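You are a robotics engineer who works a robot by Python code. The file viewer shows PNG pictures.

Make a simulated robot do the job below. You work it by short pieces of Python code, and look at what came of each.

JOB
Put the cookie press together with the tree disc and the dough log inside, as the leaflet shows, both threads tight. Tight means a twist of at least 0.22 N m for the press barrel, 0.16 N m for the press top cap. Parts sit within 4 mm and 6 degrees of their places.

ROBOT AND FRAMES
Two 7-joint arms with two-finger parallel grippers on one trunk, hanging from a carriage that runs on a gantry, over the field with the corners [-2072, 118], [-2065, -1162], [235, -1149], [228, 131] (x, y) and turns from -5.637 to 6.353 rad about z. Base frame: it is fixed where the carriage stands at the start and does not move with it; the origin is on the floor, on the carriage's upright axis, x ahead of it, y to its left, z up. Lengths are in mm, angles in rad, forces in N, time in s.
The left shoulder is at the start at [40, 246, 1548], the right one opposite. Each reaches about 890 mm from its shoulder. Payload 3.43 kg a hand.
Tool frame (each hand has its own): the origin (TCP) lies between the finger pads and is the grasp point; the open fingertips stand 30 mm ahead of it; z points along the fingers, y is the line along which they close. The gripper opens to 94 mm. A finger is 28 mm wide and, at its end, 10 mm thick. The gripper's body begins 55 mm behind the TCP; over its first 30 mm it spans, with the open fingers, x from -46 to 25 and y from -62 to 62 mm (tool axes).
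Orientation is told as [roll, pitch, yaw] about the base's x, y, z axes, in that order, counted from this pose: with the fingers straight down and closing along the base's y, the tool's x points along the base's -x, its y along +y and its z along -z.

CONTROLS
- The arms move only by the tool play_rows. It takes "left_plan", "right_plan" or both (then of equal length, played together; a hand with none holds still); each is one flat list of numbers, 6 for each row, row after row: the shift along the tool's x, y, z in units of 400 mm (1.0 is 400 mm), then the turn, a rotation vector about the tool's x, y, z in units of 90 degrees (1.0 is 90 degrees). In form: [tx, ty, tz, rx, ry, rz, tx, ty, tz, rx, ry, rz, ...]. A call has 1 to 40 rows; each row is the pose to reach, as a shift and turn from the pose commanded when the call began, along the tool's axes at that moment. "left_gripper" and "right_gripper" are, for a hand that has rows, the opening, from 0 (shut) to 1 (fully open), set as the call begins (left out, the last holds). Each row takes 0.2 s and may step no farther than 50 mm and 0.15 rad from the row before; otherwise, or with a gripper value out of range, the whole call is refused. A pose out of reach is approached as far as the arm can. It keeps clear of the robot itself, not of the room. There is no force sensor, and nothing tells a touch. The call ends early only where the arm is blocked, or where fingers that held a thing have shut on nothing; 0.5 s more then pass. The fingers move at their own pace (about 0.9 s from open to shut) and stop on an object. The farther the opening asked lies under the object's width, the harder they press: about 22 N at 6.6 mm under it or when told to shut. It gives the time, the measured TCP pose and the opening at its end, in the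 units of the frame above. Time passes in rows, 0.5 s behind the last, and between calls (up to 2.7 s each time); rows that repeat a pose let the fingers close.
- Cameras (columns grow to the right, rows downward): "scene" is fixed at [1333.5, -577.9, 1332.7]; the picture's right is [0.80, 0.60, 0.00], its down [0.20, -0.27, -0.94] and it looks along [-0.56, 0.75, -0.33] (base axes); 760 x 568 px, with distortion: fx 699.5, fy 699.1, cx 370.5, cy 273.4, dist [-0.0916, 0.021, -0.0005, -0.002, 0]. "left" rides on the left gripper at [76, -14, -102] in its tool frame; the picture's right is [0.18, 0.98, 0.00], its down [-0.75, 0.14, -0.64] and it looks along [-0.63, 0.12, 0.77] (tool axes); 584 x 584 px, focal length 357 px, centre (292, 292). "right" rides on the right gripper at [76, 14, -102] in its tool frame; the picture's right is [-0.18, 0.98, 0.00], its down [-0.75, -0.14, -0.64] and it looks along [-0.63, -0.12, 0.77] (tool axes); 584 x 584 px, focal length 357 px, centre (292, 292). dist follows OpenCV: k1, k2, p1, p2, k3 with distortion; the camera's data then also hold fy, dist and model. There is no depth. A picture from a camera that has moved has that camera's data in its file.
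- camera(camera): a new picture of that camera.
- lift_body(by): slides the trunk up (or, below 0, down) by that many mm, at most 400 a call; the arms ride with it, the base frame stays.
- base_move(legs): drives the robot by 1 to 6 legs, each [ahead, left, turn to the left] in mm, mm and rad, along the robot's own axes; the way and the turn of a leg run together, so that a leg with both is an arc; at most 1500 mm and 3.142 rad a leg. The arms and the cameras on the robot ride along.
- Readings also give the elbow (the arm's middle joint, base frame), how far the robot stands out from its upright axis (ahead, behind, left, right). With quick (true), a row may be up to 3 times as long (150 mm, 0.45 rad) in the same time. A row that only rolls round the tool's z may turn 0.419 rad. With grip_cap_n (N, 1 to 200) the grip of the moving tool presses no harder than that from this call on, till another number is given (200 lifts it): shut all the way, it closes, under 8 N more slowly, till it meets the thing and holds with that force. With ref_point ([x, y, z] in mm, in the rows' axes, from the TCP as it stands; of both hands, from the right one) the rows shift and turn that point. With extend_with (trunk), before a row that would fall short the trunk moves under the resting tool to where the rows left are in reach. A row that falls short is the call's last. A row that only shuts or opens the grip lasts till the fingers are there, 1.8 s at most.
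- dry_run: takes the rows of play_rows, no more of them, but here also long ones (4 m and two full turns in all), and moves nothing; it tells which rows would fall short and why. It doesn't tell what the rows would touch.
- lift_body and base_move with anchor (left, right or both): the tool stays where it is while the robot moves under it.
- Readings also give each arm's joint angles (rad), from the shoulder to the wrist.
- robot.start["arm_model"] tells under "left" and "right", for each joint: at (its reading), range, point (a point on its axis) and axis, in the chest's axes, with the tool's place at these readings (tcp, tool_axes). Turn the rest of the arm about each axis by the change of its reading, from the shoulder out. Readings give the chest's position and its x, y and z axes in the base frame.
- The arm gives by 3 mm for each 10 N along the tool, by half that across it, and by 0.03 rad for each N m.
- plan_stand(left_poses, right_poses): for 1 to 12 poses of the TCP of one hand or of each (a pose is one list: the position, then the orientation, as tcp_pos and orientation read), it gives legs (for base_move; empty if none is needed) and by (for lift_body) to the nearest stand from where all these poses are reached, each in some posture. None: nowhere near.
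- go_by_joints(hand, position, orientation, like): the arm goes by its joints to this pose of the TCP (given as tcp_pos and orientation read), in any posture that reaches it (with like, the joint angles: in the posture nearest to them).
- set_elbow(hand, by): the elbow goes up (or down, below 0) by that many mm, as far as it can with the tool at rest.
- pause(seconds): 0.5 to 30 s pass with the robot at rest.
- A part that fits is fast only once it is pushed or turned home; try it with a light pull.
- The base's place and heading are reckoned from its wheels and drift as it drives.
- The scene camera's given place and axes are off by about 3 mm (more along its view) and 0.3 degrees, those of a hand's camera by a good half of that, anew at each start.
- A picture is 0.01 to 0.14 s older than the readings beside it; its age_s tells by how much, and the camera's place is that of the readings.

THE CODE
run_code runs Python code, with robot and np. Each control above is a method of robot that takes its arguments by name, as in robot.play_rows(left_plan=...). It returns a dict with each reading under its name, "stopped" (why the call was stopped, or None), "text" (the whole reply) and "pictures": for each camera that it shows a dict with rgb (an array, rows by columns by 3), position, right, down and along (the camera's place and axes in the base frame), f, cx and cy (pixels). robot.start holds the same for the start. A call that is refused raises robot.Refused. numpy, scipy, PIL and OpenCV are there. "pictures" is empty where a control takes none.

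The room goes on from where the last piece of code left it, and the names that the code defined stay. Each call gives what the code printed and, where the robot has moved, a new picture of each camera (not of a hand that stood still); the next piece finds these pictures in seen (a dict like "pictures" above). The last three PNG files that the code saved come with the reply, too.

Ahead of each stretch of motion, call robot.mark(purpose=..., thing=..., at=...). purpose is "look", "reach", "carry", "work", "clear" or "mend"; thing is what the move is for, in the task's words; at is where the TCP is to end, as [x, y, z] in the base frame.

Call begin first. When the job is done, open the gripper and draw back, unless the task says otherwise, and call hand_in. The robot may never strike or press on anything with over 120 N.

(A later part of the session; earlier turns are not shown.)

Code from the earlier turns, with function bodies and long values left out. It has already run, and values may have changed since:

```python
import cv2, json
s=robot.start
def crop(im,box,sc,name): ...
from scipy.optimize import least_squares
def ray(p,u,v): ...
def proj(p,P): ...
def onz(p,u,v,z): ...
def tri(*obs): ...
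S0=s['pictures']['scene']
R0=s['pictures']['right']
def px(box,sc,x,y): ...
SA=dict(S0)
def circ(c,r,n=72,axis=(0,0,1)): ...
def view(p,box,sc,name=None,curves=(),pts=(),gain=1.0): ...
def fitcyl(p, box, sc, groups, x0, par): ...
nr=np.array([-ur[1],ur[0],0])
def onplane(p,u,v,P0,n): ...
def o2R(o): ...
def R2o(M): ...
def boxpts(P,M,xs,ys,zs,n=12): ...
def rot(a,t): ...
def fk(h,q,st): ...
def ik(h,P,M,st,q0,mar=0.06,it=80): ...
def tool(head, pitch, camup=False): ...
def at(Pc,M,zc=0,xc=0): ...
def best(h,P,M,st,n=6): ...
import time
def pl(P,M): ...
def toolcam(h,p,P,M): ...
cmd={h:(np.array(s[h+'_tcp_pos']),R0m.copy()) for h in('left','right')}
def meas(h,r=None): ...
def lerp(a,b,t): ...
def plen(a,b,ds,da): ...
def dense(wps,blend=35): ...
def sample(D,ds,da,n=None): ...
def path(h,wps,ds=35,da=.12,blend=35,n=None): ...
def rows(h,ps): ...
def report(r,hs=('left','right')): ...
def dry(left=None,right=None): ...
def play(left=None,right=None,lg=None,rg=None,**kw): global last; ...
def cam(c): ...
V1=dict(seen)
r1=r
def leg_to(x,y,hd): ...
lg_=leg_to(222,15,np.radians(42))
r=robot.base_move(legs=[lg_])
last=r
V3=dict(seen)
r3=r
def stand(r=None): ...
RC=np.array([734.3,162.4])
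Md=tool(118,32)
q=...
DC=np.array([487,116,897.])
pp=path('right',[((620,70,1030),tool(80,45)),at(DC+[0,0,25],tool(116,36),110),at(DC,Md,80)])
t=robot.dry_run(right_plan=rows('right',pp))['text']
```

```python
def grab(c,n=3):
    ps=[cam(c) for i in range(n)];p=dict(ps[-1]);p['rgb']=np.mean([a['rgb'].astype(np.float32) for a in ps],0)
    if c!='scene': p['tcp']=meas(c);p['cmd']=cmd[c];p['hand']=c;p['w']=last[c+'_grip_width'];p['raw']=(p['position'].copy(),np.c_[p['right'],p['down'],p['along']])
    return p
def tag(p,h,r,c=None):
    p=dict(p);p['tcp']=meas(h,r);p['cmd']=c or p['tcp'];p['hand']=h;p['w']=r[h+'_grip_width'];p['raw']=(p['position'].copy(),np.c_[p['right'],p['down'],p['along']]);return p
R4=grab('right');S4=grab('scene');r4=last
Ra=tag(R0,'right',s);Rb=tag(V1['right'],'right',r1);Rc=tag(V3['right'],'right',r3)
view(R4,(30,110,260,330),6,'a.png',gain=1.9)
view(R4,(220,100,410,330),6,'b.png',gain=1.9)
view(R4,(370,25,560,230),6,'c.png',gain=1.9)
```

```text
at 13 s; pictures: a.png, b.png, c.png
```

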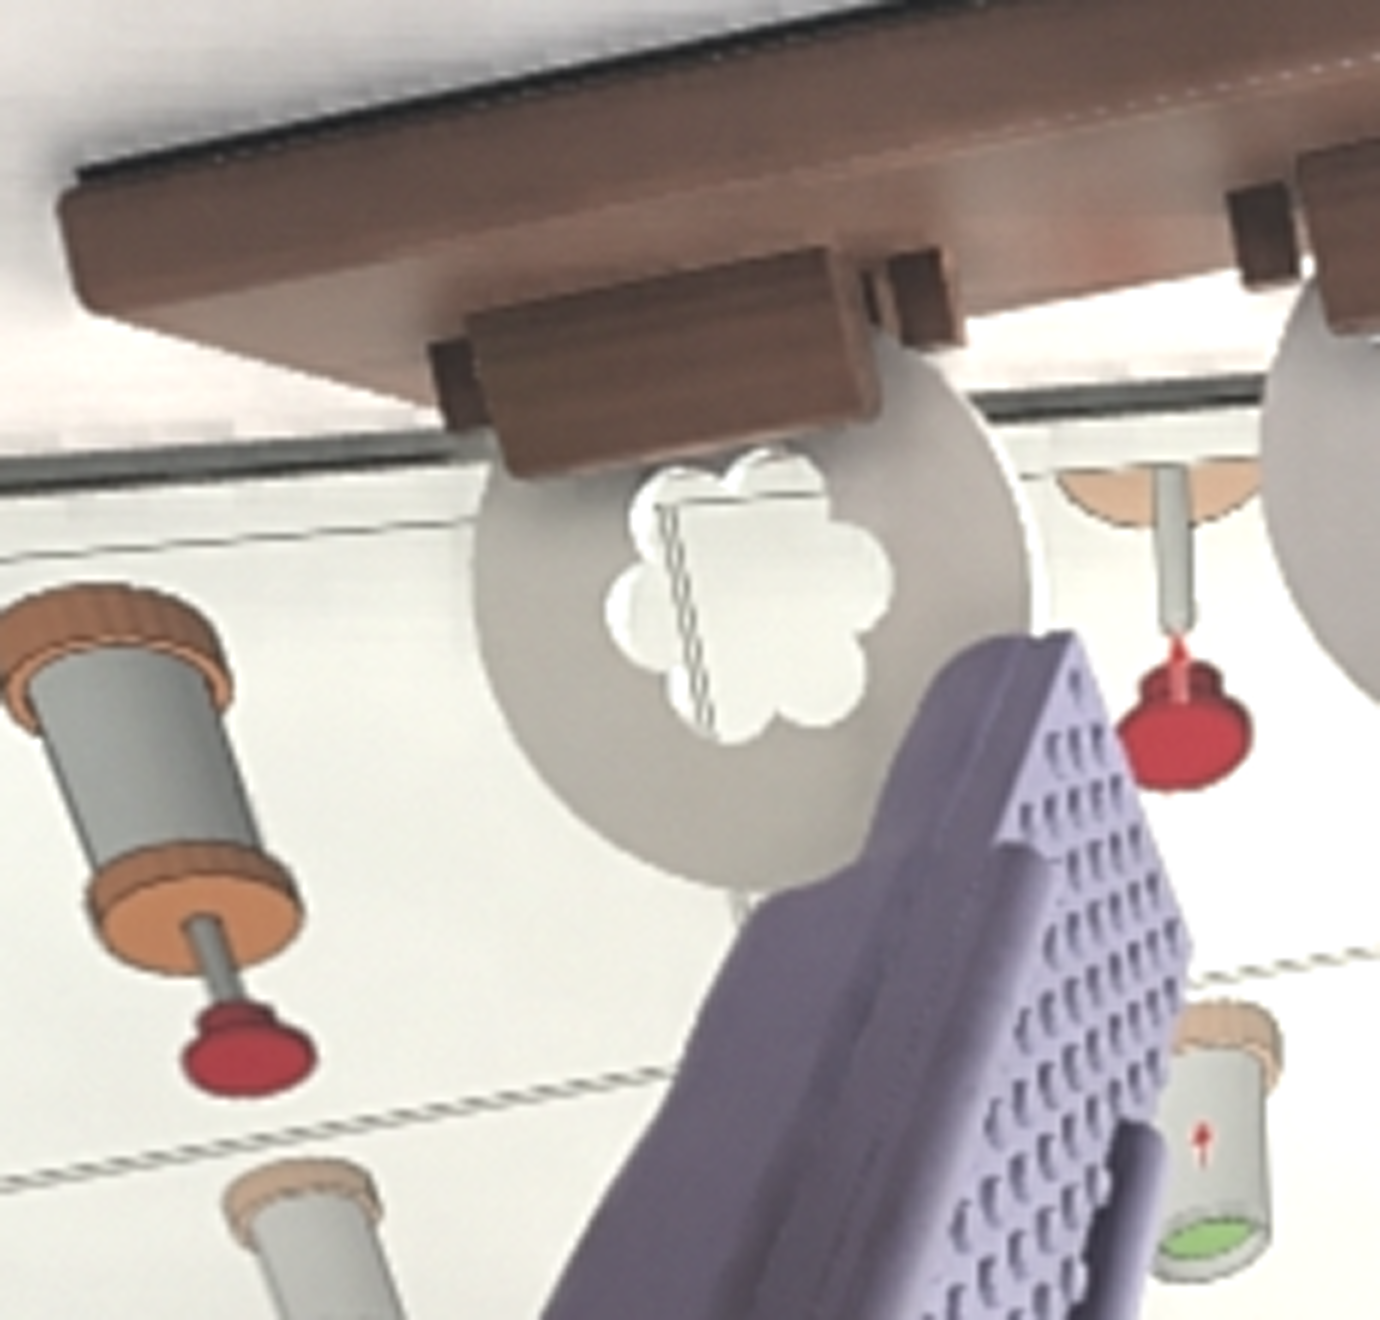

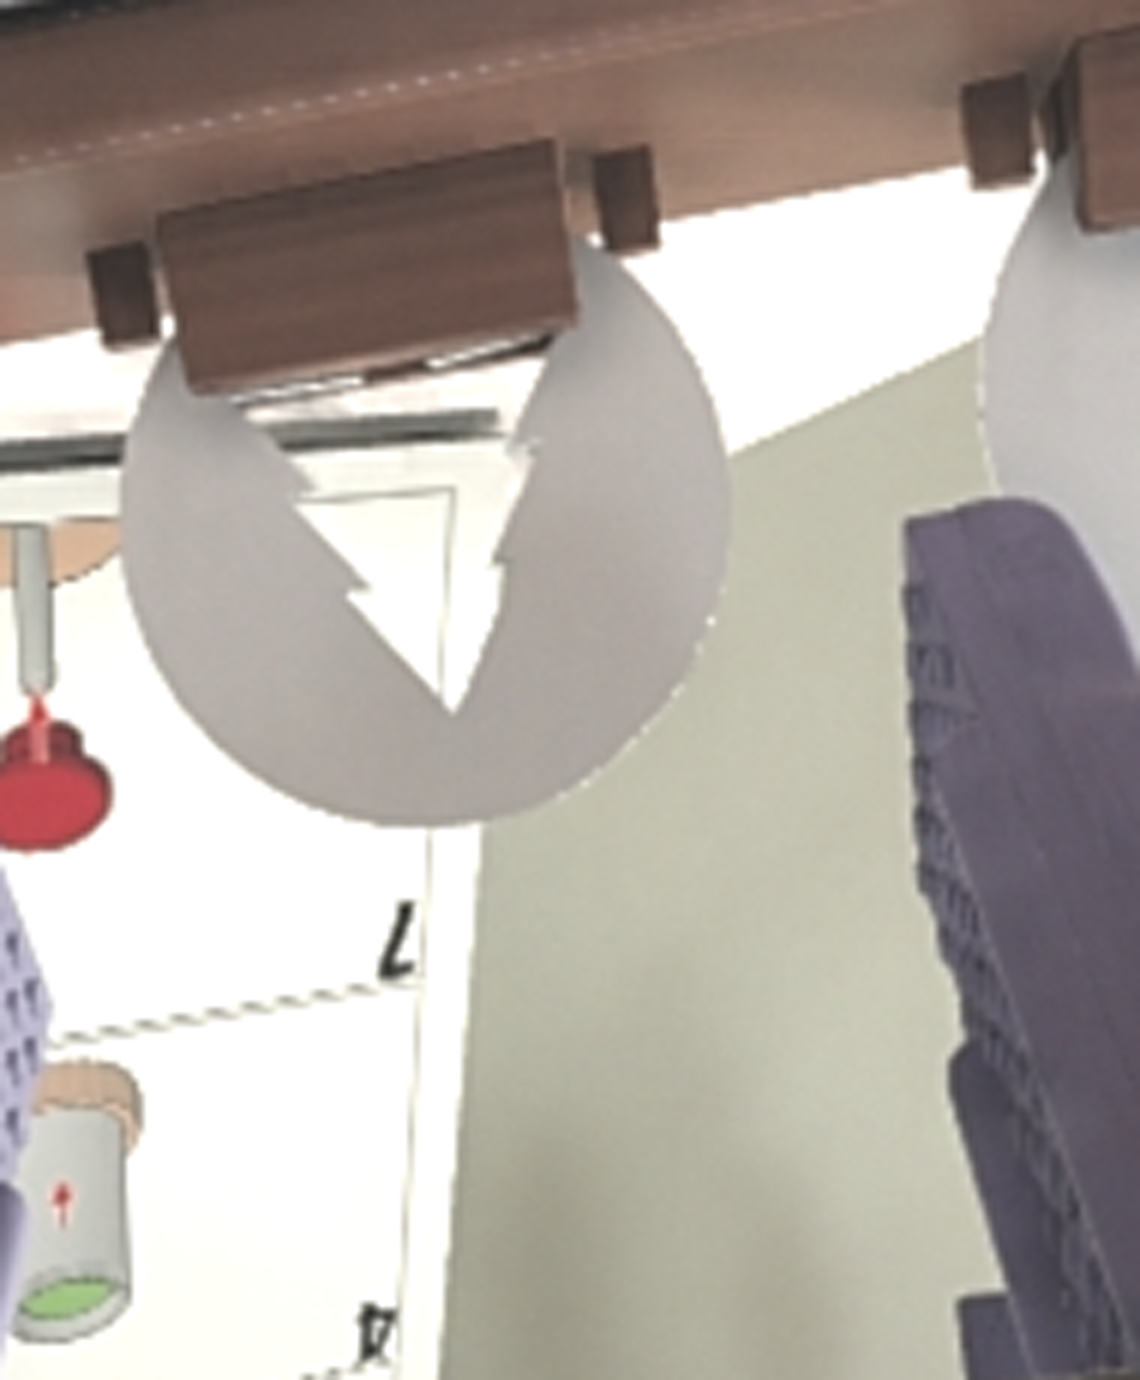

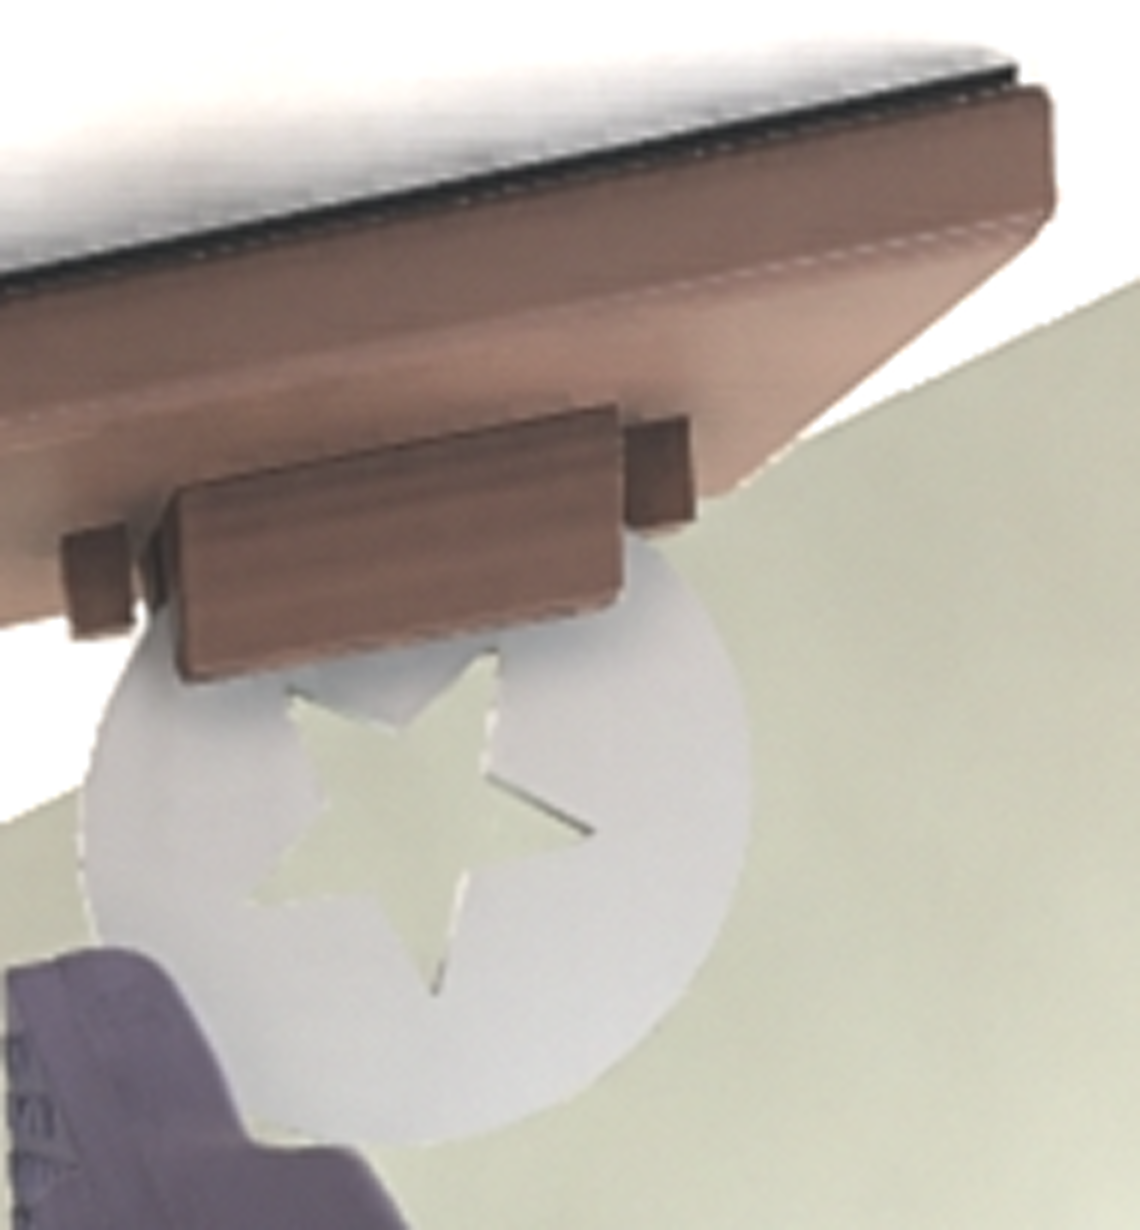

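```python
def mount0(h):
    sg=1 if h=='right' else -1;az=np.radians(10.6)*sg;ti=np.radians(40)
    al=np.array([-np.sin(ti)*np.cos(az),-np.sin(ti)*np.sin(az),np.cos(ti)]);ri=np.array([-np.sin(az),np.cos(az),0])
    return np.array([76.2,14.3*sg,-102]),np.c_[ri,np.cross(al,ri),al]
def rv(v):
    t=np.linalg.norm(v);return rot(v/t,t) if t>1e-12 else np.eye(3)
PAR={};PRI={};VIEW={};OBS=[]
def par(n,v,sig=None):
    v=np.atleast_1d(np.array(v,float));PAR[n]=v.copy();PRI[n]=(v.copy(),np.ones(len(v))*(np.array(sig,float) if sig is not None else 50.))
par('S',np.zeros(6),[4,4,4,.006,.006,.006])
for h in('left','right'): par('m'+h,np.zeros(6),[1.7,1.7,1.7,.003,.003,.003])
def addview(n,p,odo=None):
    VIEW[n]=dict(p,odo=odo)
    if 'hand' in p: par('v'+n,np.zeros(6),[.5,.5,.5,.0012,.0012,.0012])
def tpose(n,X):
    p=VIEW[n];P,M=p['tcp'];d=X['v'+n];P=P+d[:3];M=rv(d[3:])@M
    if p['odo']:
        o=X[p['odo']];Q=rot([0,0,1],o[2]);P=Q@(P-[150,0,0])+[150+o[0],o[1],o[3]];M=Q@M
    return P,M
def withpose(p,P,M,X=None):
    X=X or PAR;m=X['m'+p['hand']];c,C=mount0(p['hand']);C=M@rv(m[3:])@C
    return dict(p,position=P+M@(c+m[:3]),right=C[:,0],down=C[:,1],along=C[:,2])
def cal(p,X=None):
    X=X or PAR
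    if 'hand' in p: return withpose(p,*p['tcp'],X)
    d=X['S'];C=rv(d[3:])@np.c_[S0['right'],S0['down'],S0['along']]
    return dict(p,position=S0['position']+d[:3],right=C[:,0],down=C[:,1],along=C[:,2])
def vcam(n,X=None):
    X=X or PAR;p=VIEW[n]
    return withpose(p,*tpose(n,X),X) if 'hand' in p else cal(p,X)
def norm_px(p,uv):
    uv=np.atleast_2d(np.array(uv,float))
    if p.get('dist') is not None:
        K=np.array([[p['f'],0,p['cx']],[0,p['fy'],p['cy']],[0,0,1]]);return cv2.undistortPoints(uv[:,None],K,np.array(p['dist']))[:,0]
    return (uv-[p['cx'],p['cy']])/p['f']
def res_pt(p,P,xy):
    X=(np.array(P)-p['position'])@np.c_[p['right'],p['down'],p['along']];return ((X[:2]/X[2]-xy)*p['f']).ravel()
def res_circ(p,c,r,ax,xy):
    C=np.c_[p['right'],p['down'],p['along']];c=(np.array(c,float)-p['position'])@C;n=np.array(ax,float)@C
    k=c@n;Q=k*k*np.eye(3)-k*(np.outer(c,n)+np.outer(n,c))+(c@c-r*r)*np.outer(n,n)
    d=np.c_[xy,np.ones(len(xy))];g=d@Q
    return (g*d).sum(1)/(2*np.linalg.norm(g[:,:2],axis=1))*p['f']
def res_cyl(p,c,r,ax,xy):
    C=np.c_[p['right'],p['down'],p['along']];c=(np.array(c,float)-p['position'])@C;n=np.array(ax,float)@C
    m=np.cross(np.c_[xy,np.ones(len(xy))],n);m/=np.linalg.norm(m,axis=1)[:,None]
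    return (abs(m@c)-r)/np.linalg.norm(c)*p['f']
def ob(kind,vn,fn,pts,box=None,sc=1,sig=.4,name=''):
    pts=np.atleast_2d(pts)
    if box is not None: pts=np.array([px(box,sc,*a) for a in pts])
    OBS.append((kind,vn,fn,norm_px(VIEW[vn],pts),sig,name))
def obres(o,X,cams):
    kind,vn,fn,xy,sig,name=o
    if vn not in cams: cams[vn]=vcam(vn,X)
    p=cams[vn]
    return res_pt(p,fn(X),xy) if kind=='p' else (res_circ if kind=='c' else res_cyl)(p,*fn(X),xy)
def solve(keys=None,show=None,verbose=True):
    keys=keys or list(PAR);ix=np.cumsum([0]+[len(PAR[k]) for k in keys])
    sg=np.concatenate([PRI[k][1] for k in keys]);m0=np.concatenate([PRI[k][0] for k in keys]);scl=np.minimum(sg,1)
    def un(x):
        X=dict(PAR);x=m0+x*scl;X.update({k:x[ix[i]:ix[i+1]] for i,k in enumerate(keys)});return X
    def f(x):
        X=un(x);cams={}
        r=np.concatenate([obres(o,X,cams)/o[4] for o in OBS]);r=np.sign(r)*np.sqrt(8*(np.sqrt(1+r*r/4)-1)+1e-18)
        return np.r_[r,x*scl/sg]
    F=least_squares(f,(np.concatenate([PAR[k] for k in keys])-m0)/scl,diff_step=None,max_nfev=25,jac=lambda x:(lambda f0:np.array([(f(x+1e-3*e)-f0)/1e-3 for e in np.eye(len(x))]).T)(f(x)))
    PAR.update(un(F.x));sd=np.sqrt(np.diag(np.linalg.inv(F.jac.T@F.jac)))*scl
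    for i,k in enumerate(keys):
        if show is None or k in show:
            with np.printoptions(precision=4 if len(PAR[k])>3 else 2): print(k,PAR[k],'+-',np.round(sd[ix[i]:ix[i+1]][:3],2))
    if verbose:
        cams={};print('rms>',[(o[1],o[5],round(float(np.sqrt(np.mean(obres(o,PAR,cams)**2))),2)) for o in OBS if np.sqrt(np.mean(obres(o,PAR,cams)**2))>1.5*o[4]])
addview('S',SA);par('odo0',np.zeros(4),[3,3,.006,1]);par('odo1',np.zeros(4),[2,2,.004,1])
addview('Ra',Ra,'odo0');addview('Rb',Rb,'odo1');addview('Rc',Rc);addview('R4',R4)
par('fin',[14,30,0],[.3,.4,.3]) # half width, tip, half-gap offset
def fc(vn,sx,sy):
    def f(X):
        P,M=tpose(vn,X);return P+M@[sx*X['fin'][0],sy*(VIEW[vn]['w']/2+X['fin'][2]),X['fin'][1]]
    return f
ob('p','Ra',fc('Ra',1,-1),(802,112),(60,205),7);ob('p','Ra',fc('Ra',-1,-1),(965,470),(60,205),7,.6)
ob('p','Ra',fc('Ra',1,1),(106,100),(395,165),7);ob('p','Ra',fc('Ra',-1,1),(98,545),(395,165),7,1)
ob('p','R4',fc('R4',1,-1),(1073,630),(30,110),6);ob('p','R4',fc('R4',-1,-1),(1194,948),(30,110),6,.6)
ob('p','R4',fc('R4',1,1),(903,520),(220,100),6);ob('p','R4',fc('R4',-1,1),(918,888),(220,100),6,1)
ob('p','S',fc('Ra',-1,-1),(431,1348),(0,0),6,.6,'f');ob('p','S',fc('Ra',1,1),(789,1224),(0,0),6,.6,'f');ob('p','S',fc('Rb',-1,1),(1012,1234),(20,30),6,.6,'f')
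Z=np.array([0,0,1.])
par('zt',860,10)
def cy(xy,h,r):
    g=lambda X,k:X[k][0] if isinstance(k,str) else k
    return lambda X:(np.r_[X[xy],X['zt'][0]+g(X,h)],g(X,r),Z)
def cp(xy,h): return lambda X:cy(xy,h,0)(X)[0]
for k,v_ in dict(ring=(734,162),ring_h=24,ring_ri=28,ring_ro=33.5,ring_hf=12,ring_rb=22,dough=(739,67),dough_h=73,dough_r=22.5,cap=(886,57),cap_h=18,cap_r=32.6,cap_rh=6,bar=(975,80),bar_h=124,bar_ri=23.8,bar_ro=27.3,knob=(960,232),knob_rs=12,plu=(1120,252),plu_h=12,plu_r=23.4,plu_ht=124).items(): par(k,v_)
b=(280,320)
ob('c','S',cy('ring','ring_h','ring_ri'),[(478,240),(845,235),(660,152),(660,314),(540,175),(790,178),(540,294),(780,292)],b,10,name='ring')
ob('c','S',cy('ring','ring_h','ring_ro'),[(440,240),(889,240),(660,139)],b,10,name='ringo')
ob('c','S',cy('ring',0,'ring_ro'),[(665,481),(520,456),(810,452),(446,385),(888,375)],b,10,name='ringb')
ob('c','S',cy('dough','dough_h','dough_r'),[(86,170),(415,155),(255,88),(250,225)],b,10,.6,name='dough')
ob('c','S',cy('dough',1,'dough_r'),[(265,709),(160,688),(370,682)],b,10,.6,name='doughb')
ob('c','S',cy('cap','cap_h','cap_r'),[(826,875),(1340,870),(1080,738),(1080,1003),(900,778),(1260,775)],b,10,name='cap')
ob('c','S',cy('cap',0,'cap_r'),[(1085,1129),(900,1086),(1270,1082)],b,10,name='capb')
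ob('c','S',cy('cap','cap_h','cap_rh'),[(1035,864),(1129,865),(1082,840),(1082,890)],b,10,name='caph')
b=(420,325)
ob('c','S',cy('bar','bar_h','bar_ri'),[(211,168),(623,185),(420,88),(420,261),(280,108),(560,118),(280,232),(560,240)],b,10,name='bar')
ob('c','S',cy('bar','bar_h','bar_ro'),[(182,168),(650,188),(420,75)],b,10,name='baro')
ob('c','S',cy('bar',0,'bar_ro'),[(375,1212),(230,1175),(520,1182)],b,10,name='barb')
ob('c','S',cy('knob',0,'knob_rs'),[(828,617),(742,575),(916,580),(775,606),(885,608)],b,10,name='knob')
b=(580,315)
ob('c','S',cy('plu',0,'plu_r'),[(400,1050),(280,1020),(520,1032)],b,10,.6,name='plub')
ob('c','S',cy('plu','plu_h','plu_r'),[(212,860),(582,905),(330,790),(430,968),(280,932),(530,955)],b,10,name='plu')
ob('p','S',cp('plu','plu_ht'),(508,92),b,10,.7,name='plut')
# Rc
b=(140,0)
ob('c','Rc',cy('ring','ring_h','ring_ri'),[(224,40),(236,170),(290,315),(400,452),(540,540),(690,566),(850,524),(975,385),(1016,200),(995,30)],b,9,name='ring')
ob('c','Rc',cy('ring','ring_h','ring_ro'),[(138,40),(165,200),(230,340),(400,540),(510,600),(720,642),(920,572),(1058,400),(1092,250)],b,9,.6,name='ringo')
ob('c','Rc',cy('ring','ring_hf','ring_ri'),[(252,60),(300,220),(420,375),(560,465),(700,489),(930,385)],b,9,.6,name='ringf')
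ob('c','Rc',cy('ring','ring_hf','ring_rb'),[(335,40),(400,215),(540,360),(690,407),(820,365),(932,100)],b,9,.8,name='ringf2')
ob('c','Rc',cy('ring',0,'ring_rb'),[(372,40),(440,195),(560,300),(690,335),(830,290),(910,200)],b,9,.8,name='ringf3')
b=(0,180)
ob('c','Rc',cy('knob',0,'knob_rs'),[(660,94),(705,81),(770,102),(812,140)],b,7,.6,name='knob')
ob('c','Rc',cy('plu','plu_h','plu_r'),[(125,575),(200,540),(320,563),(418,640),(350,680),(170,625)],b,7,.6,name='plu')
ob('p','Rc',cp('plu','plu_ht'),(76,1160),b,7,.8,name='plut')
b=(210,0)
ob('c','Rb',cy('dough','dough_h','dough_r'),[(252,960),(428,950),(338,1009),(340,902)],b,4,.6,name='dough')
ob('c','Rb',cy('dough',1,'dough_r'),[(325,688),(265,710),(385,706)],b,4,.6,name='doughb')
ob('c','Rb',cy('ring',0,'ring_ro'),[(610,779),(540,797),(492,840)],b,4,.6,name='ringb')
ob('c','Rb',cy('ring','ring_h','ring_ro'),[(580,987),(520,971),(640,978)],b,4,.6,name='ringo')
ob('c','Rb',cy('cap',0,'cap_r'),[(60,953),(120,968),(150,995)],b,4,.6,name='capb')
ob('c','Rb',cy('cap','cap_h','cap_r'),[(90,1104),(140,1086),(158,1055)],b,4,.6,name='cap')
ob('c','Ra',cy('dough','dough_h','dough_r'),[(550,465),(385,613),(310,540),(470,405),(490,568),(370,440)],(440,90),5,.7,name='dough')
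# rack: x,y of tree disc's front face centre, height, angle, lean, spacing, radius
par('disc',[487,116,897],10);par('rack',[np.radians(28),0,75,27],[.05,.03,3,2])
def rk(X):
    a,l=X['rack'][:2];u=np.array([np.cos(a),np.sin(a),0]);n=np.array([-np.sin(a)*np.cos(l),np.cos(a)*np.cos(l),np.sin(l)]);return u,n
for i in(-1,1):par('dd%d'%i,[0,0,0],[.5,.5,.2])
def dk(i): return lambda X:(X['disc']+rk(X)[0]*X['rack'][2]*i+(X['dd%d'%i] if i else 0),X['rack'][3],rk(X)[1])
ob('c','R4',dk(0),[(160,355),(121,500),(145,645),(220,755),(320,812),(430,828),(560,796),(665,708),(720,590),(731,490),(700,365),(630,270)],(220,100),6,name='tree')
ob('c','R4',dk(1),[(488,485),(473,590),(510,730),(600,840),(720,888),(1030,600),(1005,470),(930,365)],(30,110),6,name='flower')
ob('c','R4',dk(-1),[(125,665),(84,790),(85,900),(420,1146),(580,1092),(700,960),(751,790),(725,645),(660,550)],(370,25),6,.6,name='star')
ob('c','Rb',dk(1),[(1084,550),(1098,605),(1140,627),(1225,560),(1262,450),(1255,370),(1100,480)],(210,0),4,.7,name='flower')
ob('c','Rb',dk(0),[(1316,190),(1335,245),(1380,265)],(210,0),4,.7,name='tree')
ob('c','S',dk(0),[(545,215),(822,255),(675,103),(585,131),(778,158),(575,305),(803,325)],(140,280),9,name='tree')
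ob('c','S',dk(1),[(937,245),(1220,265),(965,335),(1198,350),(1178,178)],(140,280),9,name='flower')
par('tip',[487,116,912]);ob('p','R4',lambda X:X['tip'],(454,716),(220,100),6);ob('p','S',lambda X:X['tip'],(672,153),(140,280),9,.7)
def blob(p,u,v,rad):
    im=p['rgb'].astype(float);u=int(round(u));v=int(round(v));x0=max(u-rad,0);y0=max(v-rad,0);c=im[y0:v+rad+1,x0:u+rad+1]
    w=np.clip(((c[...,0]-c[...,1])/(c[...,0]+c[...,1]+1)-.1)/.25,0,1)*(c[...,2]>.85*c[...,1])
    yy,xx=np.mgrid[:c.shape[0],:c.shape[1]];return x0+(w*xx).sum()/w.sum(),y0+(w*yy).sum()/w.sum()
for n,ls in dict(k7=[('S',282,276,8),('R4',228,230,15)],k8=[('S',345,275,7),('R4',71,285,14),('Rb',513,250,10),('Rc',434,128,14)],k9=[('S',405,313,18),('Rc',268,169,32)],k7b=[('S',311,263,6),('Rc',562,74,18)]).items():
    uv=[(vn,blob(VIEW[vn],u,v_,rad)) for vn,u,v_,rad in ls]
    par(n,tri(*[(vcam(vn),*a) for vn,a in uv])[0])
    for vn,a in uv: ob('p',vn,lambda X,n=n:X[n],a,sig=.5,name=n)
t0=time.time();solve();print(time.time()-t0)
```

```text
S [-1.9422 -1.8665  0.1168 -0.001   0.0004  0.0041] +- [2.68 2.37 1.96]
mleft [-0.  0. -0. -0. -0. -0.] +- [1.7 1.7 1.7]
mright [-0.3047 -0.643  -0.2885  0.0009  0.0002 -0.0007] +- [0.39 0.32 0.54]
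odo0 [ 0.7174 -0.2007 -0.001  -0.1461] +- [1.05 2.28 0.  ]
odo1 [-1.0792 -0.2903 -0.0005  0.2677] +- [0.85 1.29 0.  ]
vRa [ 0.0199 -0.0056 -0.0365  0.0002 -0.0002 -0.    ] +- [0.49 0.5  0.47]
vRb [-0.0676 -0.0183  0.0668 -0.0004  0.0001  0.    ] +- [0.49 0.49 0.46]
vRc [-0.2582  0.1466 -0.2689  0.0001  0.0003 -0.    ] +- [0.43 0.46 0.46]
vR4 [ 0.334  -0.0745  0.2331  0.0003 -0.0003 -0.0001] +- [0.44 0.46 0.46]
fin [13.88 29.96  0.77] +- [0.12 0.38 0.15]
zt [860.44] +- [0.79]
ring [729.99 156.89] +- [0.51 0.71]
ring_h [23.99] +- [0.35]
ring_ri [28.09] +- [0.12]
ring_ro [33.71] +- [0.16]
ring_hf [11.79] +- [0.52]
ring_rb [21.76] +- [0.2]
dough [736.48  60.36] +- [0.65 0.8 ]
dough_h [73.76] +- [0.55]
dough_r [21.85] +- [0.21]
cap [882.35  52.13] +- [0.9  0.88]
cap_h [17.95] +- [0.41]
cap_r [32.47] +- [0.27]
cap_rh [6.01] +- [0.32]
bar [970.52  74.64] +- [1.17 1.09]
bar_h [124.21] +- [0.53]
bar_ri [23.79] +- [0.26]
bar_ro [27.22] +- [0.34]
knob [954.79 227.8 ] +- [1.06 1.12]
knob_rs [12.85] +- [0.35]
plu [1115.38  245.71] +- [1.41 1.3 ]
plu_h [12.52] +- [0.47]
plu_r [23.19] +- [0.25]
plu_ht [123.89] +- [0.83]
disc [491.33 112.33 899.14] +- [0.53 0.74 0.57]
rack [ 0.4972  0.015  74.4265 26.5529] +- [0.   0.01 0.46]
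dd-1 [0.16 0.28 0.03] +- [0.41 0.43 0.15]
dd1 [ 0.25  0.06 -0.04] +- [0.37 0.4  0.15]
tip [491.23 111.63 916.19] +- [1.06 2.15 0.6 ]
k7 [493.32 267.34 908.19] +- [0.92 1.91 0.82]
k8 [627.56 282.68 934.79] +- [0.54 0.97 0.73]
k9 [761.37 266.3  903.98] +- [0.75 1.08 1.06]
k7b [550.12 285.16 940.13] +- [0.97 1.62 1.52]
rms> [('S', 'f', 0.92)]
4.104443073272705
at 13 s; pictures: none, as the robot has not moved
```

```python
u_,n_=rk(PAR);DC=PAR['disc']+1.3*n_
hd=np.degrees(PAR['rack'][0])+90;Md=tool(hd,32)
G=at(DC,Md,26,-8);print(G[0])
pp=path('right',[at(DC,Md,50,-8),G],ds=18,blend=10)
robot.mark(purpose='reach',thing='tree disc',at=[float(a) for a in G[0]])
play(right=pp)
R5=grab('right');addview('R5',R5)
view(cal(R5),(180,140,420,340),6,'a.png',[circ(PAR['disc'],26.55,axis=n_)],gain=1.9)
```

```text
[503.25  90.36 906.15]
t 14.2 stopped None chest [219.3, 15.2, 1549.1]
right [503.2  90.4 904.5] err [-0.1  0.  -1.6] [ 0.003 -0.004  0.001] grip 63.9 q [-0.258, 0.276, -0.056, 1.237, -1.124, -0.084, -0.492] elbow [434.9, -246.0, 1225.6]
at 14 s; pictures: scene, right, a.png
```

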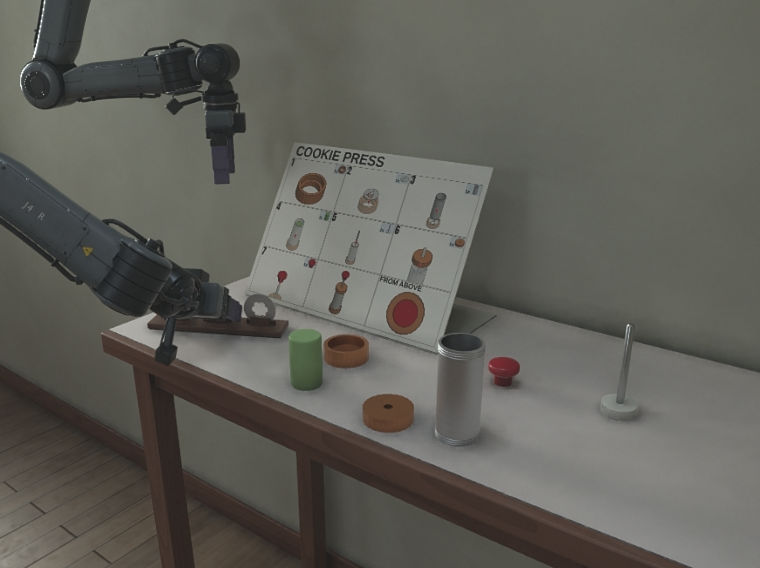

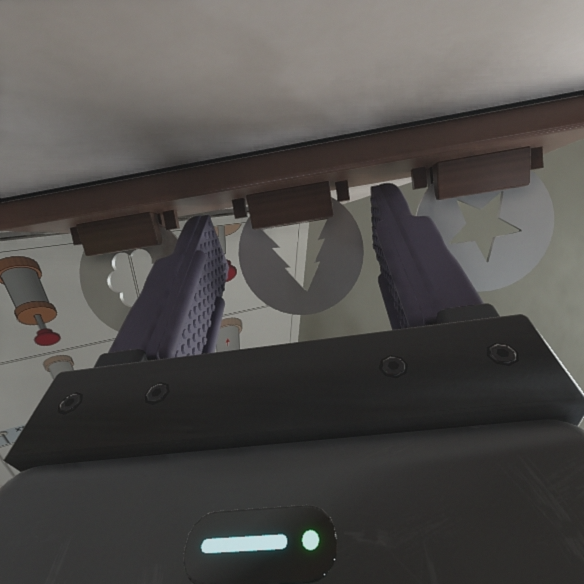

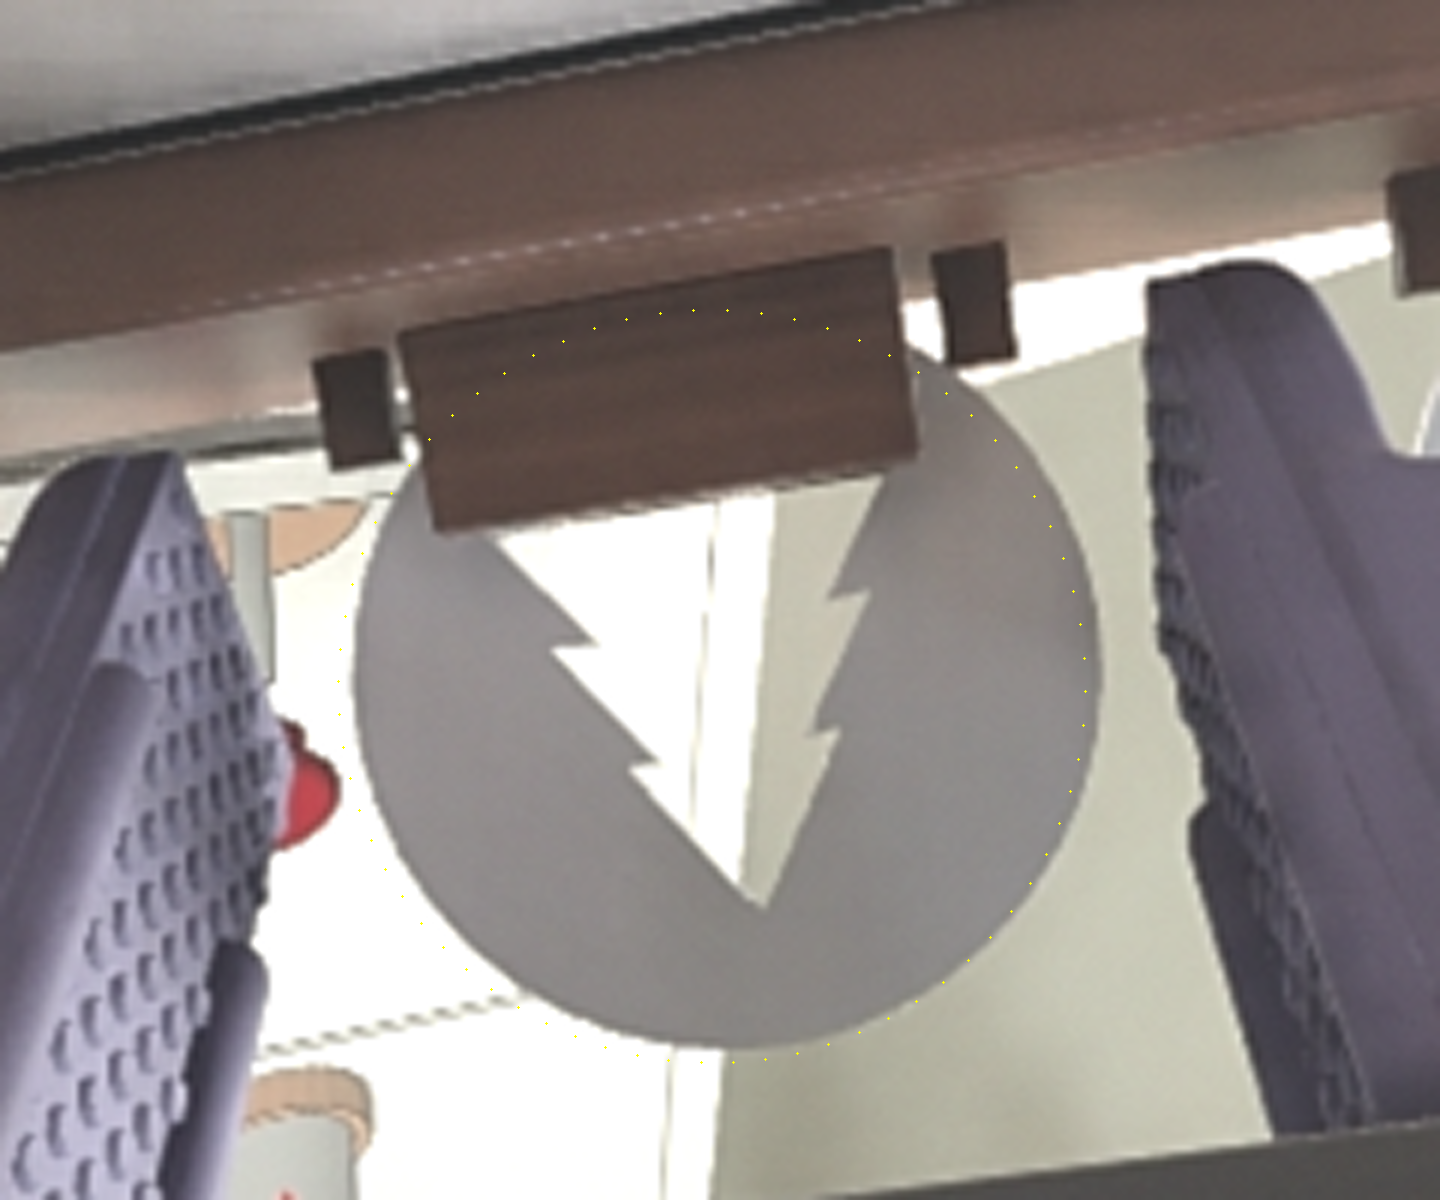

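```python
from scipy.ndimage import map_coordinates, gaussian_filter1d
def edges(p,C,w=4,thr=3,sign=0):
    q=proj(p,C);t=np.gradient(q,axis=0);t/=np.linalg.norm(t,axis=1)[:,None];n=np.c_[t[:,1],-t[:,0]]
    if np.mean(((q-q.mean(0))*n).sum(1))<0:n=-n
    ss=np.arange(-w-1,w+1.01,.2);im=p['rgb'].astype(np.float32);out=[]
    for a,nn,tt in zip(q,n,t):
        if not(w+2<a[0]<im.shape[1]-w-3 and w+2<a[1]<im.shape[0]-w-3):continue
        pr=np.mean([[map_coordinates(im[...,c],[a[1]+k*tt[1]+ss*nn[1],a[0]+k*tt[0]+ss*nn[0]],order=1) for c in range(3)] for k in(-.7,0,.7)],0)
        d=gaussian_filter1d(pr,3,axis=1,order=1)/.2
        g=np.linalg.norm(d,axis=0) if sign==0 else (sign*d.sum(0)/1.73 if np.ndim(sign)==0 else np.array(sign)@d)
        i=5+np.argmax(g[5:-5])
        if g[i]<thr or i in(5,len(g)-6):continue
        o=.5*(g[i-1]-g[i+1])/(g[i-1]-2*g[i]+g[i+1]-1e-9)
        out.append(a+nn*(ss[i]+.2*o))
    return np.array(out).reshape(-1,2)
def fitc(p,c,r,ax=Z,free=None,fr=False,w=4,thr=3,sign=0,arc=None,n=120,tol=.7,verbose=True):
    # fit a circle's centre along the directions in free (default: its plane)
    c=np.array(c,float);ax=np.array(ax,float)
    if free is None:
        e1=np.cross(ax,[0,1,0] if abs(ax[1])<.9 else [1,0,0]);e1/=np.linalg.norm(e1);free=[e1,np.cross(ax,e1)]
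    F=np.array(free,float);k=len(F)
    for ww in(w,2):
        C=circ(c,r,n,ax) if arc is None else c+r*np.c_[np.cos(np.radians(np.linspace(*arc,n))),np.sin(np.radians(np.linspace(*arc,n))),np.zeros(n)]
        E=edges(p,C,ww,thr,sign);xy=norm_px(p,E)
        g=lambda x:res_circ(p,c+x[:k]@F,r+(x[k] if fr else 0),ax,xy)
        f=least_squares(g,np.zeros(k+fr),loss='soft_l1',f_scale=.5);f=least_squares(g,f.x,loss='cauchy',f_scale=.3)
        c=c+f.x[:k]@F;r=r+(f.x[k] if fr else 0)
    ok=abs(f.fun)<tol
    if verbose: print('circle',c,round(r,2),'inliers',ok.sum(),'/',len(ok),'rms',round(float(f.fun[ok].std()),2))
    return c,r,E[ok]
def thin(E,n=12): return E[np.linspace(0,len(E)-1,min(n,len(E))).astype(int)]
c,_,E=fitc(cal(R5),PAR['disc'],26.55,n_,free=np.eye(3),w=5)
ob('c','R5',dk(0),thin(E),name='tree')
c1,_,E=fitc(cal(R5),dk(-1)(PAR)[0]+c-PAR['disc'],26.55,n_,w=3,thr=2);ob('c','R5',dk(-1),thin(E,6),sig=.6,name='star')
ob('p','R5',lambda X:X['k8'],blob(R5,47,338,16),sig=.5,name='k8')
solve(show=['disc','rack','mright','vR4','vR5','zt','ring'])
P,M=tpose('R5',PAR);u_,n_=rk(PAR);d=M.T@(PAR['disc']+1.3*n_-P);print('disc in tool',d)
assert abs(d[2]-26)<2 and abs(d[1])<2
G2=(cmd['right'][0]+Md@[0,d[1],d[2]-26],Md)
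play(right=[G2]*4,rg=0,grip_cap_n=15)
```

```text
circle [490.38 111.54 898.28] 26.55 inliers 90 / 92 rms 0.12
circle [425.04  76.28 898.06] 26.55 inliers 58 / 81 rms 0.21
mright [-0.309  -0.7026 -0.4351  0.0004  0.0007 -0.0006] +- [0.38 0.31 0.51]
vR4 [-0.0182 -0.5026 -0.1492  0.0005 -0.0007  0.    ] +- [0.34 0.37 0.34]
zt [859.93] +- [0.72]
ring [729.91 156.85] +- [0.48 0.7 ]
disc [490.79 112.29 898.64] +- [0.42 0.67 0.43]
rack [ 0.4979  0.014  74.6318 26.6326] +- [0.   0.01 0.45]
vR5 [ 0.4518  0.5137  0.4243 -0.0004  0.0006 -0.0001] +- [0.34 0.35 0.36]
rms> [('Ra', '', 0.92), ('S', 'f', 0.94)]
disc in tool [-8.57  1.13 25.56]
t 15.1 stopped None chest [219.3, 15.2, 1549.1]
right [503.3  90.9 905.4] err [ 0.9  1.4 -1. ] [ 0.003 -0.004  0.001] grip 52.8 q [-0.264, 0.276, -0.054, 1.246, -1.126, -0.086, -0.489] elbow [434.6, -244.4, 1225.9]
at 15 s; pictures: scene, right
```

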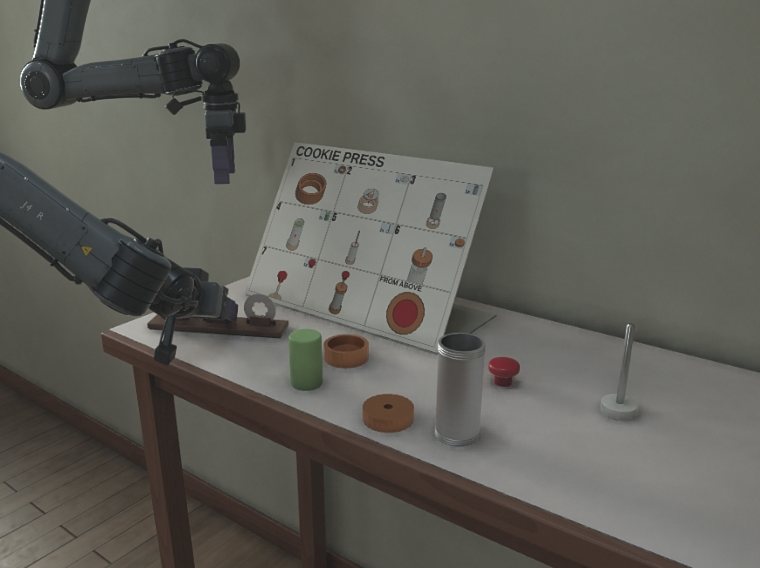

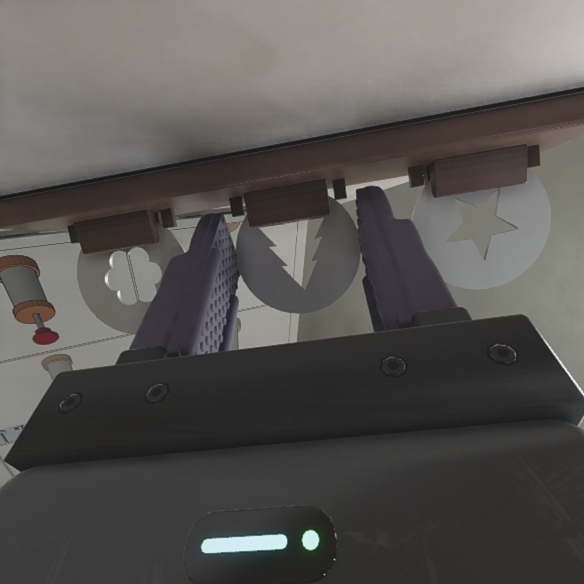

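```python
R6=grab('right')
def intool(p): return withpose(p,np.zeros(3),np.eye(3))
nt=Md.T@n_
ct,_,E=fitc(intool(R6),d-1.3*nt,26.6,nt,free=np.eye(3),w=3)
dt=ct+1.3*nt;print(dt,nt)
RC=PAR['ring'].copy();ZT=PAR['zt'][0]
def hold(Pc,M,off): return np.array(Pc,float)-M@off,M
P0=cmd['right'][0]
def ikpath(h,pp,st=None,every=2,q=None):
    q=np.array(last[h+'_joint angles']) if q is None else q;st=st or stand()
    for i,(P,M) in enumerate(pp):
        q,e=ik(h,P,M,st,q)
        if i%every==0 or i==len(pp)-1:print(P,q,round(e,4),fk(h,q,st)[2][3])
    return q
Mp=tool(125,122)
up=[(P0+[0,0,z],Md) for z in(3,9,18,30)]
pp=up+sample(dense([up[-1],(P0+[0,0,85],Md),hold((680,150,975),tool(123,108),dt),hold((*RC,935),Mp,dt),hold((*RC,908),Mp,dt)],30),35,.125)[1:]
dry(right=pp);ikpath('right',pp)
```

```text
circle [-7.25  0.06 24.86] 26.6 inliers 82 / 93 rms 0.17
[-7.95  0.07 25.95] [-0.54  0.    0.84]
20 rows: every row is in reach
[502.43  89.5  909.38] [-0.27  0.28 -0.05  1.26 -1.13 -0.09 -0.48] 0.0001 [ 433.24 -246.83 1226.45]
[502.43  89.5  924.38] [-0.3   0.28 -0.03  1.34 -1.15 -0.11 -0.43] 0.0005 [ 427.28 -254.46 1228.76]
[502.68  89.58 969.98] [-0.37  0.29  0.02  1.55 -1.19 -0.16 -0.3 ] 0.0001 [ 413.6  -273.01 1235.69]
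[531.13  99.35 993.12] [-0.33  0.33 -0.    1.73 -1.2  -0.42 -0.1 ] 0.0001 [ 430.5  -272.09 1235.73]
[563.18 110.36 995.07] [-0.21  0.36 -0.09  1.75 -1.24 -0.68  0.05] 0.0001 [ 464.63 -250.69 1231.17]
[595.23 121.37 997.01] [-0.04  0.36 -0.2   1.7  -1.35 -0.93  0.23] 0.0001 [ 503.17 -213.21 1228.88]
[627.28 132.38 998.95] [ 0.31  0.53 -0.67  1.59 -1.41 -0.91  0.63] 0.0001 [ 604.13 -176.56 1269.23]
[ 659.33  143.38 1000.89] [ 0.83  0.53 -1.36  1.43 -1.41 -0.69  1.  ] 0.0 [ 682.12  -92.92 1345.12]
[696.16 154.72 987.36] [ 1.05  0.3  -1.75  1.1  -1.41 -0.52  1.06] 0.0 [ 673.38   -2.39 1377.69]
[725.94 162.62 945.42] [ 0.98  0.03 -1.86  0.54 -1.31 -0.48  0.82] 0.0001 [ 605.41   60.78 1352.73]
[725.94 162.62 934.22] [ 0.95 -0.02 -1.88  0.44 -1.27 -0.46  0.76] 0.0004 [ 590.68   67.28 1345.83]
at 15 s; pictures: scene
```

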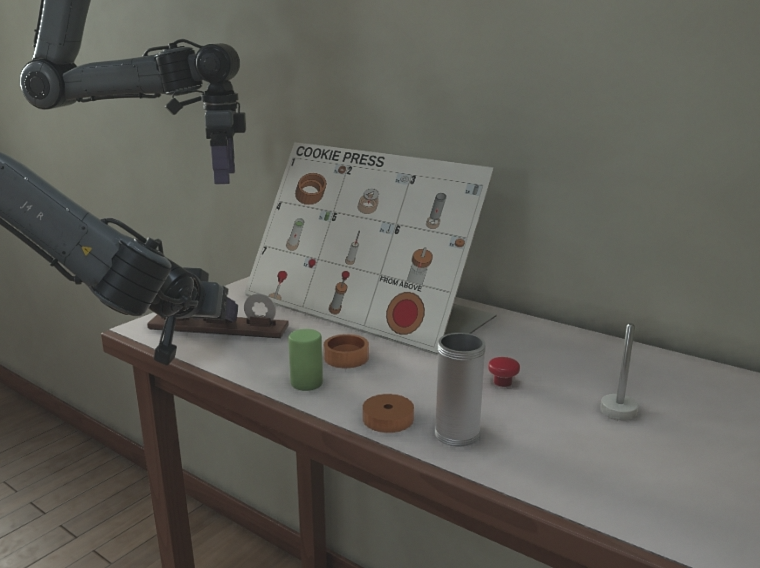

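```python
def ikpref(h,P,M,st,q0,qp,W=(0,.3,.3,0,1,0,0)):
    q,e=ik(h,P,M,st,q0)
    for k in range(40):
        p,m,Ps,As=fk(h,q,st);J=np.r_[np.cross(As,p-Ps).T/300,As.T];n=np.linalg.svd(J)[2][-1]
        a=np.clip(-(n@(np.array(W)*(q-qp)))/(n@(np.array(W)*n)+1e-3),-.15,.15)
        q2,e2=ik(h,P,M,st,q+a*n)
        if e2<2e-3 or e2<e:q,e=q2,e2
        if abs(a)<2e-3:break
    return q,e
for hd_ in (100,118,135,150):
    q,e=ikpref('right',*hold((*RC,892),tool(hd_,122),dt),stand(),[.5,0,-.5,.5,0,-1.2,-1],np.zeros(7));print(hd_,q,e,fk('right',q,stand())[2][[3,5]])
Mp=tool(135,122)
qa,_=ik('right',P0+[0,0,85],Md,stand(),last['right_joint angles']);qb,_=ikpref('right',*hold((*RC,945),Mp,dt),stand(),[.5,0,-.5,.5,0,-1.2,-1],np.zeros(7))
print(qa,qb)
wp=[]
for t in (.33,.66):
    P,M,_,_=fk('right',qa+t*(qb-qa),stand());print(P+M@dt,M[:,2])
    wp.append(hold(np.r_[DC[:2]+t*(RC-DC[:2]),982-12*t],M,dt))
pp=up+sample(dense([up[-1],(P0+[0,0,85],Md),*wp,hold((*RC,945),Mp,dt),hold((*RC,906),Mp,dt)],30),35,.125)[1:]
dry(right=pp+[hold((*RC,890),Mp,dt)]);ikpath('right',pp)
```

```text
100 [ 0.54  0.02 -0.57  0.6  -0.01 -1.55 -0.58] 8.798726499493172e-05 [[ 554.54   -0.87 1272.55]
 [ 711.26  262.89 1079.37]]
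118 [ 0.46  0.11 -0.72  0.82 -0.01 -1.53 -0.76] 0.00036842607715395633 [[ 552.25  -38.44 1255.49]
 [ 679.37  251.88 1079.4 ]]
135 [ 0.41  0.21 -0.85  0.99  0.   -1.48 -0.92] 1.3705758088004294e-05 [[ 558.    -73.11 1248.32]
 [ 653.8   233.04 1079.35]]
150 [ 0.38  0.3  -0.95  1.11  0.03 -1.4  -1.08] 4.972026313716726e-05 [[ 567.07 -102.76 1247.6 ]
 [ 636.68  210.74 1079.36]]
[-0.4   0.29  0.04  1.64 -1.22 -0.18 -0.23] [ 0.37  0.28 -0.8   1.22 -0.05 -1.64 -0.93]
[566.03 173.6  906.5 ] [-0.15  0.49 -0.86]
[653.49 183.47 889.46] [ 0.15  0.09 -0.98]
22 rows: every row is in reach
[502.43  89.5  909.38] [-0.27  0.28 -0.05  1.26 -1.13 -0.09 -0.48] 0.0001 [ 433.24 -246.83 1226.45]
[502.43  89.5  924.38] [-0.3   0.28 -0.03  1.34 -1.15 -0.11 -0.43] 0.0005 [ 427.28 -254.46 1228.76]
[502.64  89.55 969.26] [-0.37  0.29  0.02  1.55 -1.19 -0.16 -0.3 ] 0.0001 [ 413.75 -272.79 1235.6 ]
[531.33  97.25 993.32] [-0.36  0.33  0.01  1.73 -1.17 -0.37 -0.21] 0.0 [ 424.52 -278.18 1238.1 ]
[564.12 106.05 995.51] [-0.3   0.36 -0.06  1.79 -1.11 -0.61 -0.21] 0.0 [ 445.37 -270.02 1236.01]
[595.89 115.79 997.32] [-0.19  0.38 -0.14  1.8  -1.09 -0.85 -0.2 ] 0.0 [ 471.97 -250.53 1232.37]
[626.58 126.16 998.82] [-0.06  0.37 -0.24  1.75 -1.12 -1.11 -0.16] 0.0 [ 499.58 -218.26 1229.09]
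[657.93 137.04 996.53] [ 0.08  0.34 -0.35  1.63 -1.12 -1.34 -0.15] 0.0001 [ 523.53 -178.39 1229.2 ]
[690.3  148.99 984.58] [ 0.25  0.29 -0.48  1.41 -1.04 -1.52 -0.17] 0.0002 [ 550.82 -130.92 1237.73]
[722.55 160.94 964.74] [ 0.46  0.25 -0.72  1.09 -0.9  -1.57 -0.18] 0.0004 [ 581.83  -73.81 1260.77]
[725.   161.85 932.22] [ 0.53  0.23 -0.88  0.92 -0.79 -1.44 -0.19] 0.0 [ 589.1   -54.75 1270.29]
at 15 s; pictures: scene
```

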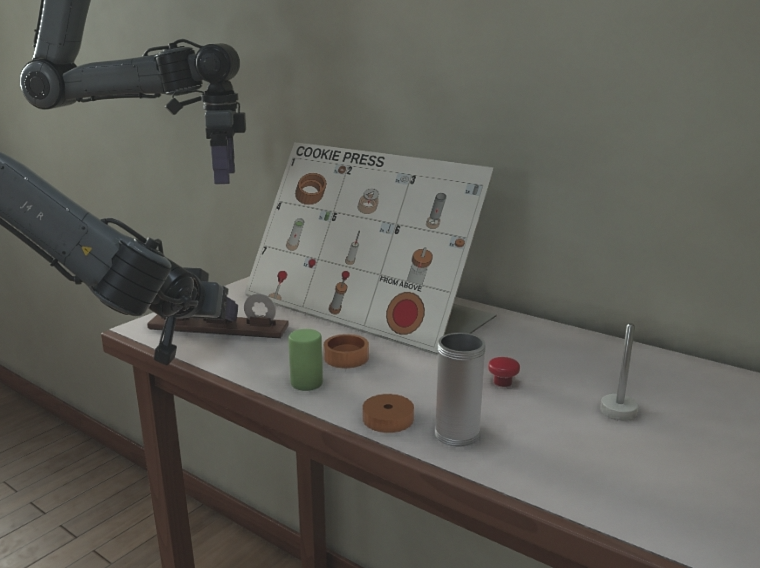

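```python
robot.mark(purpose='carry',thing='tree disc',at=[float(a) for a in hold((*RC,891.5),Mp,dt)[0]])
play(right=pp)
R7=grab('right');S7=grab('scene');addview('R7',R7)
P,M=meas('right')
view(cal(R7),(200,150,400,345),6,'a.png',[circ(P+M@ct,26.6,axis=M@nt),circ((*RC,ZT+24),28.1),circ((*RC,ZT+24),33.7)],gain=1.7)
view(cal(S7),(280,280,400,385),10,'b.png',[circ(P+M@ct,26.6,axis=M@nt),circ((*RC,ZT+24),28.1)],gain=1.6)
```

```text
t 19.8 stopped None chest [219.2, 15.3, 1549.1]
right [725.1 163.3 932.5] err [0.1 1.5 0.3] [ 0.002 -0.004 -0.003] grip 52.8 q [0.525, 0.229, -0.873, 0.934, -0.775, -1.454, -0.202] elbow [590.7, -59.2, 1268.0]
at 20 s; pictures: scene, right, a.png, b.png
```

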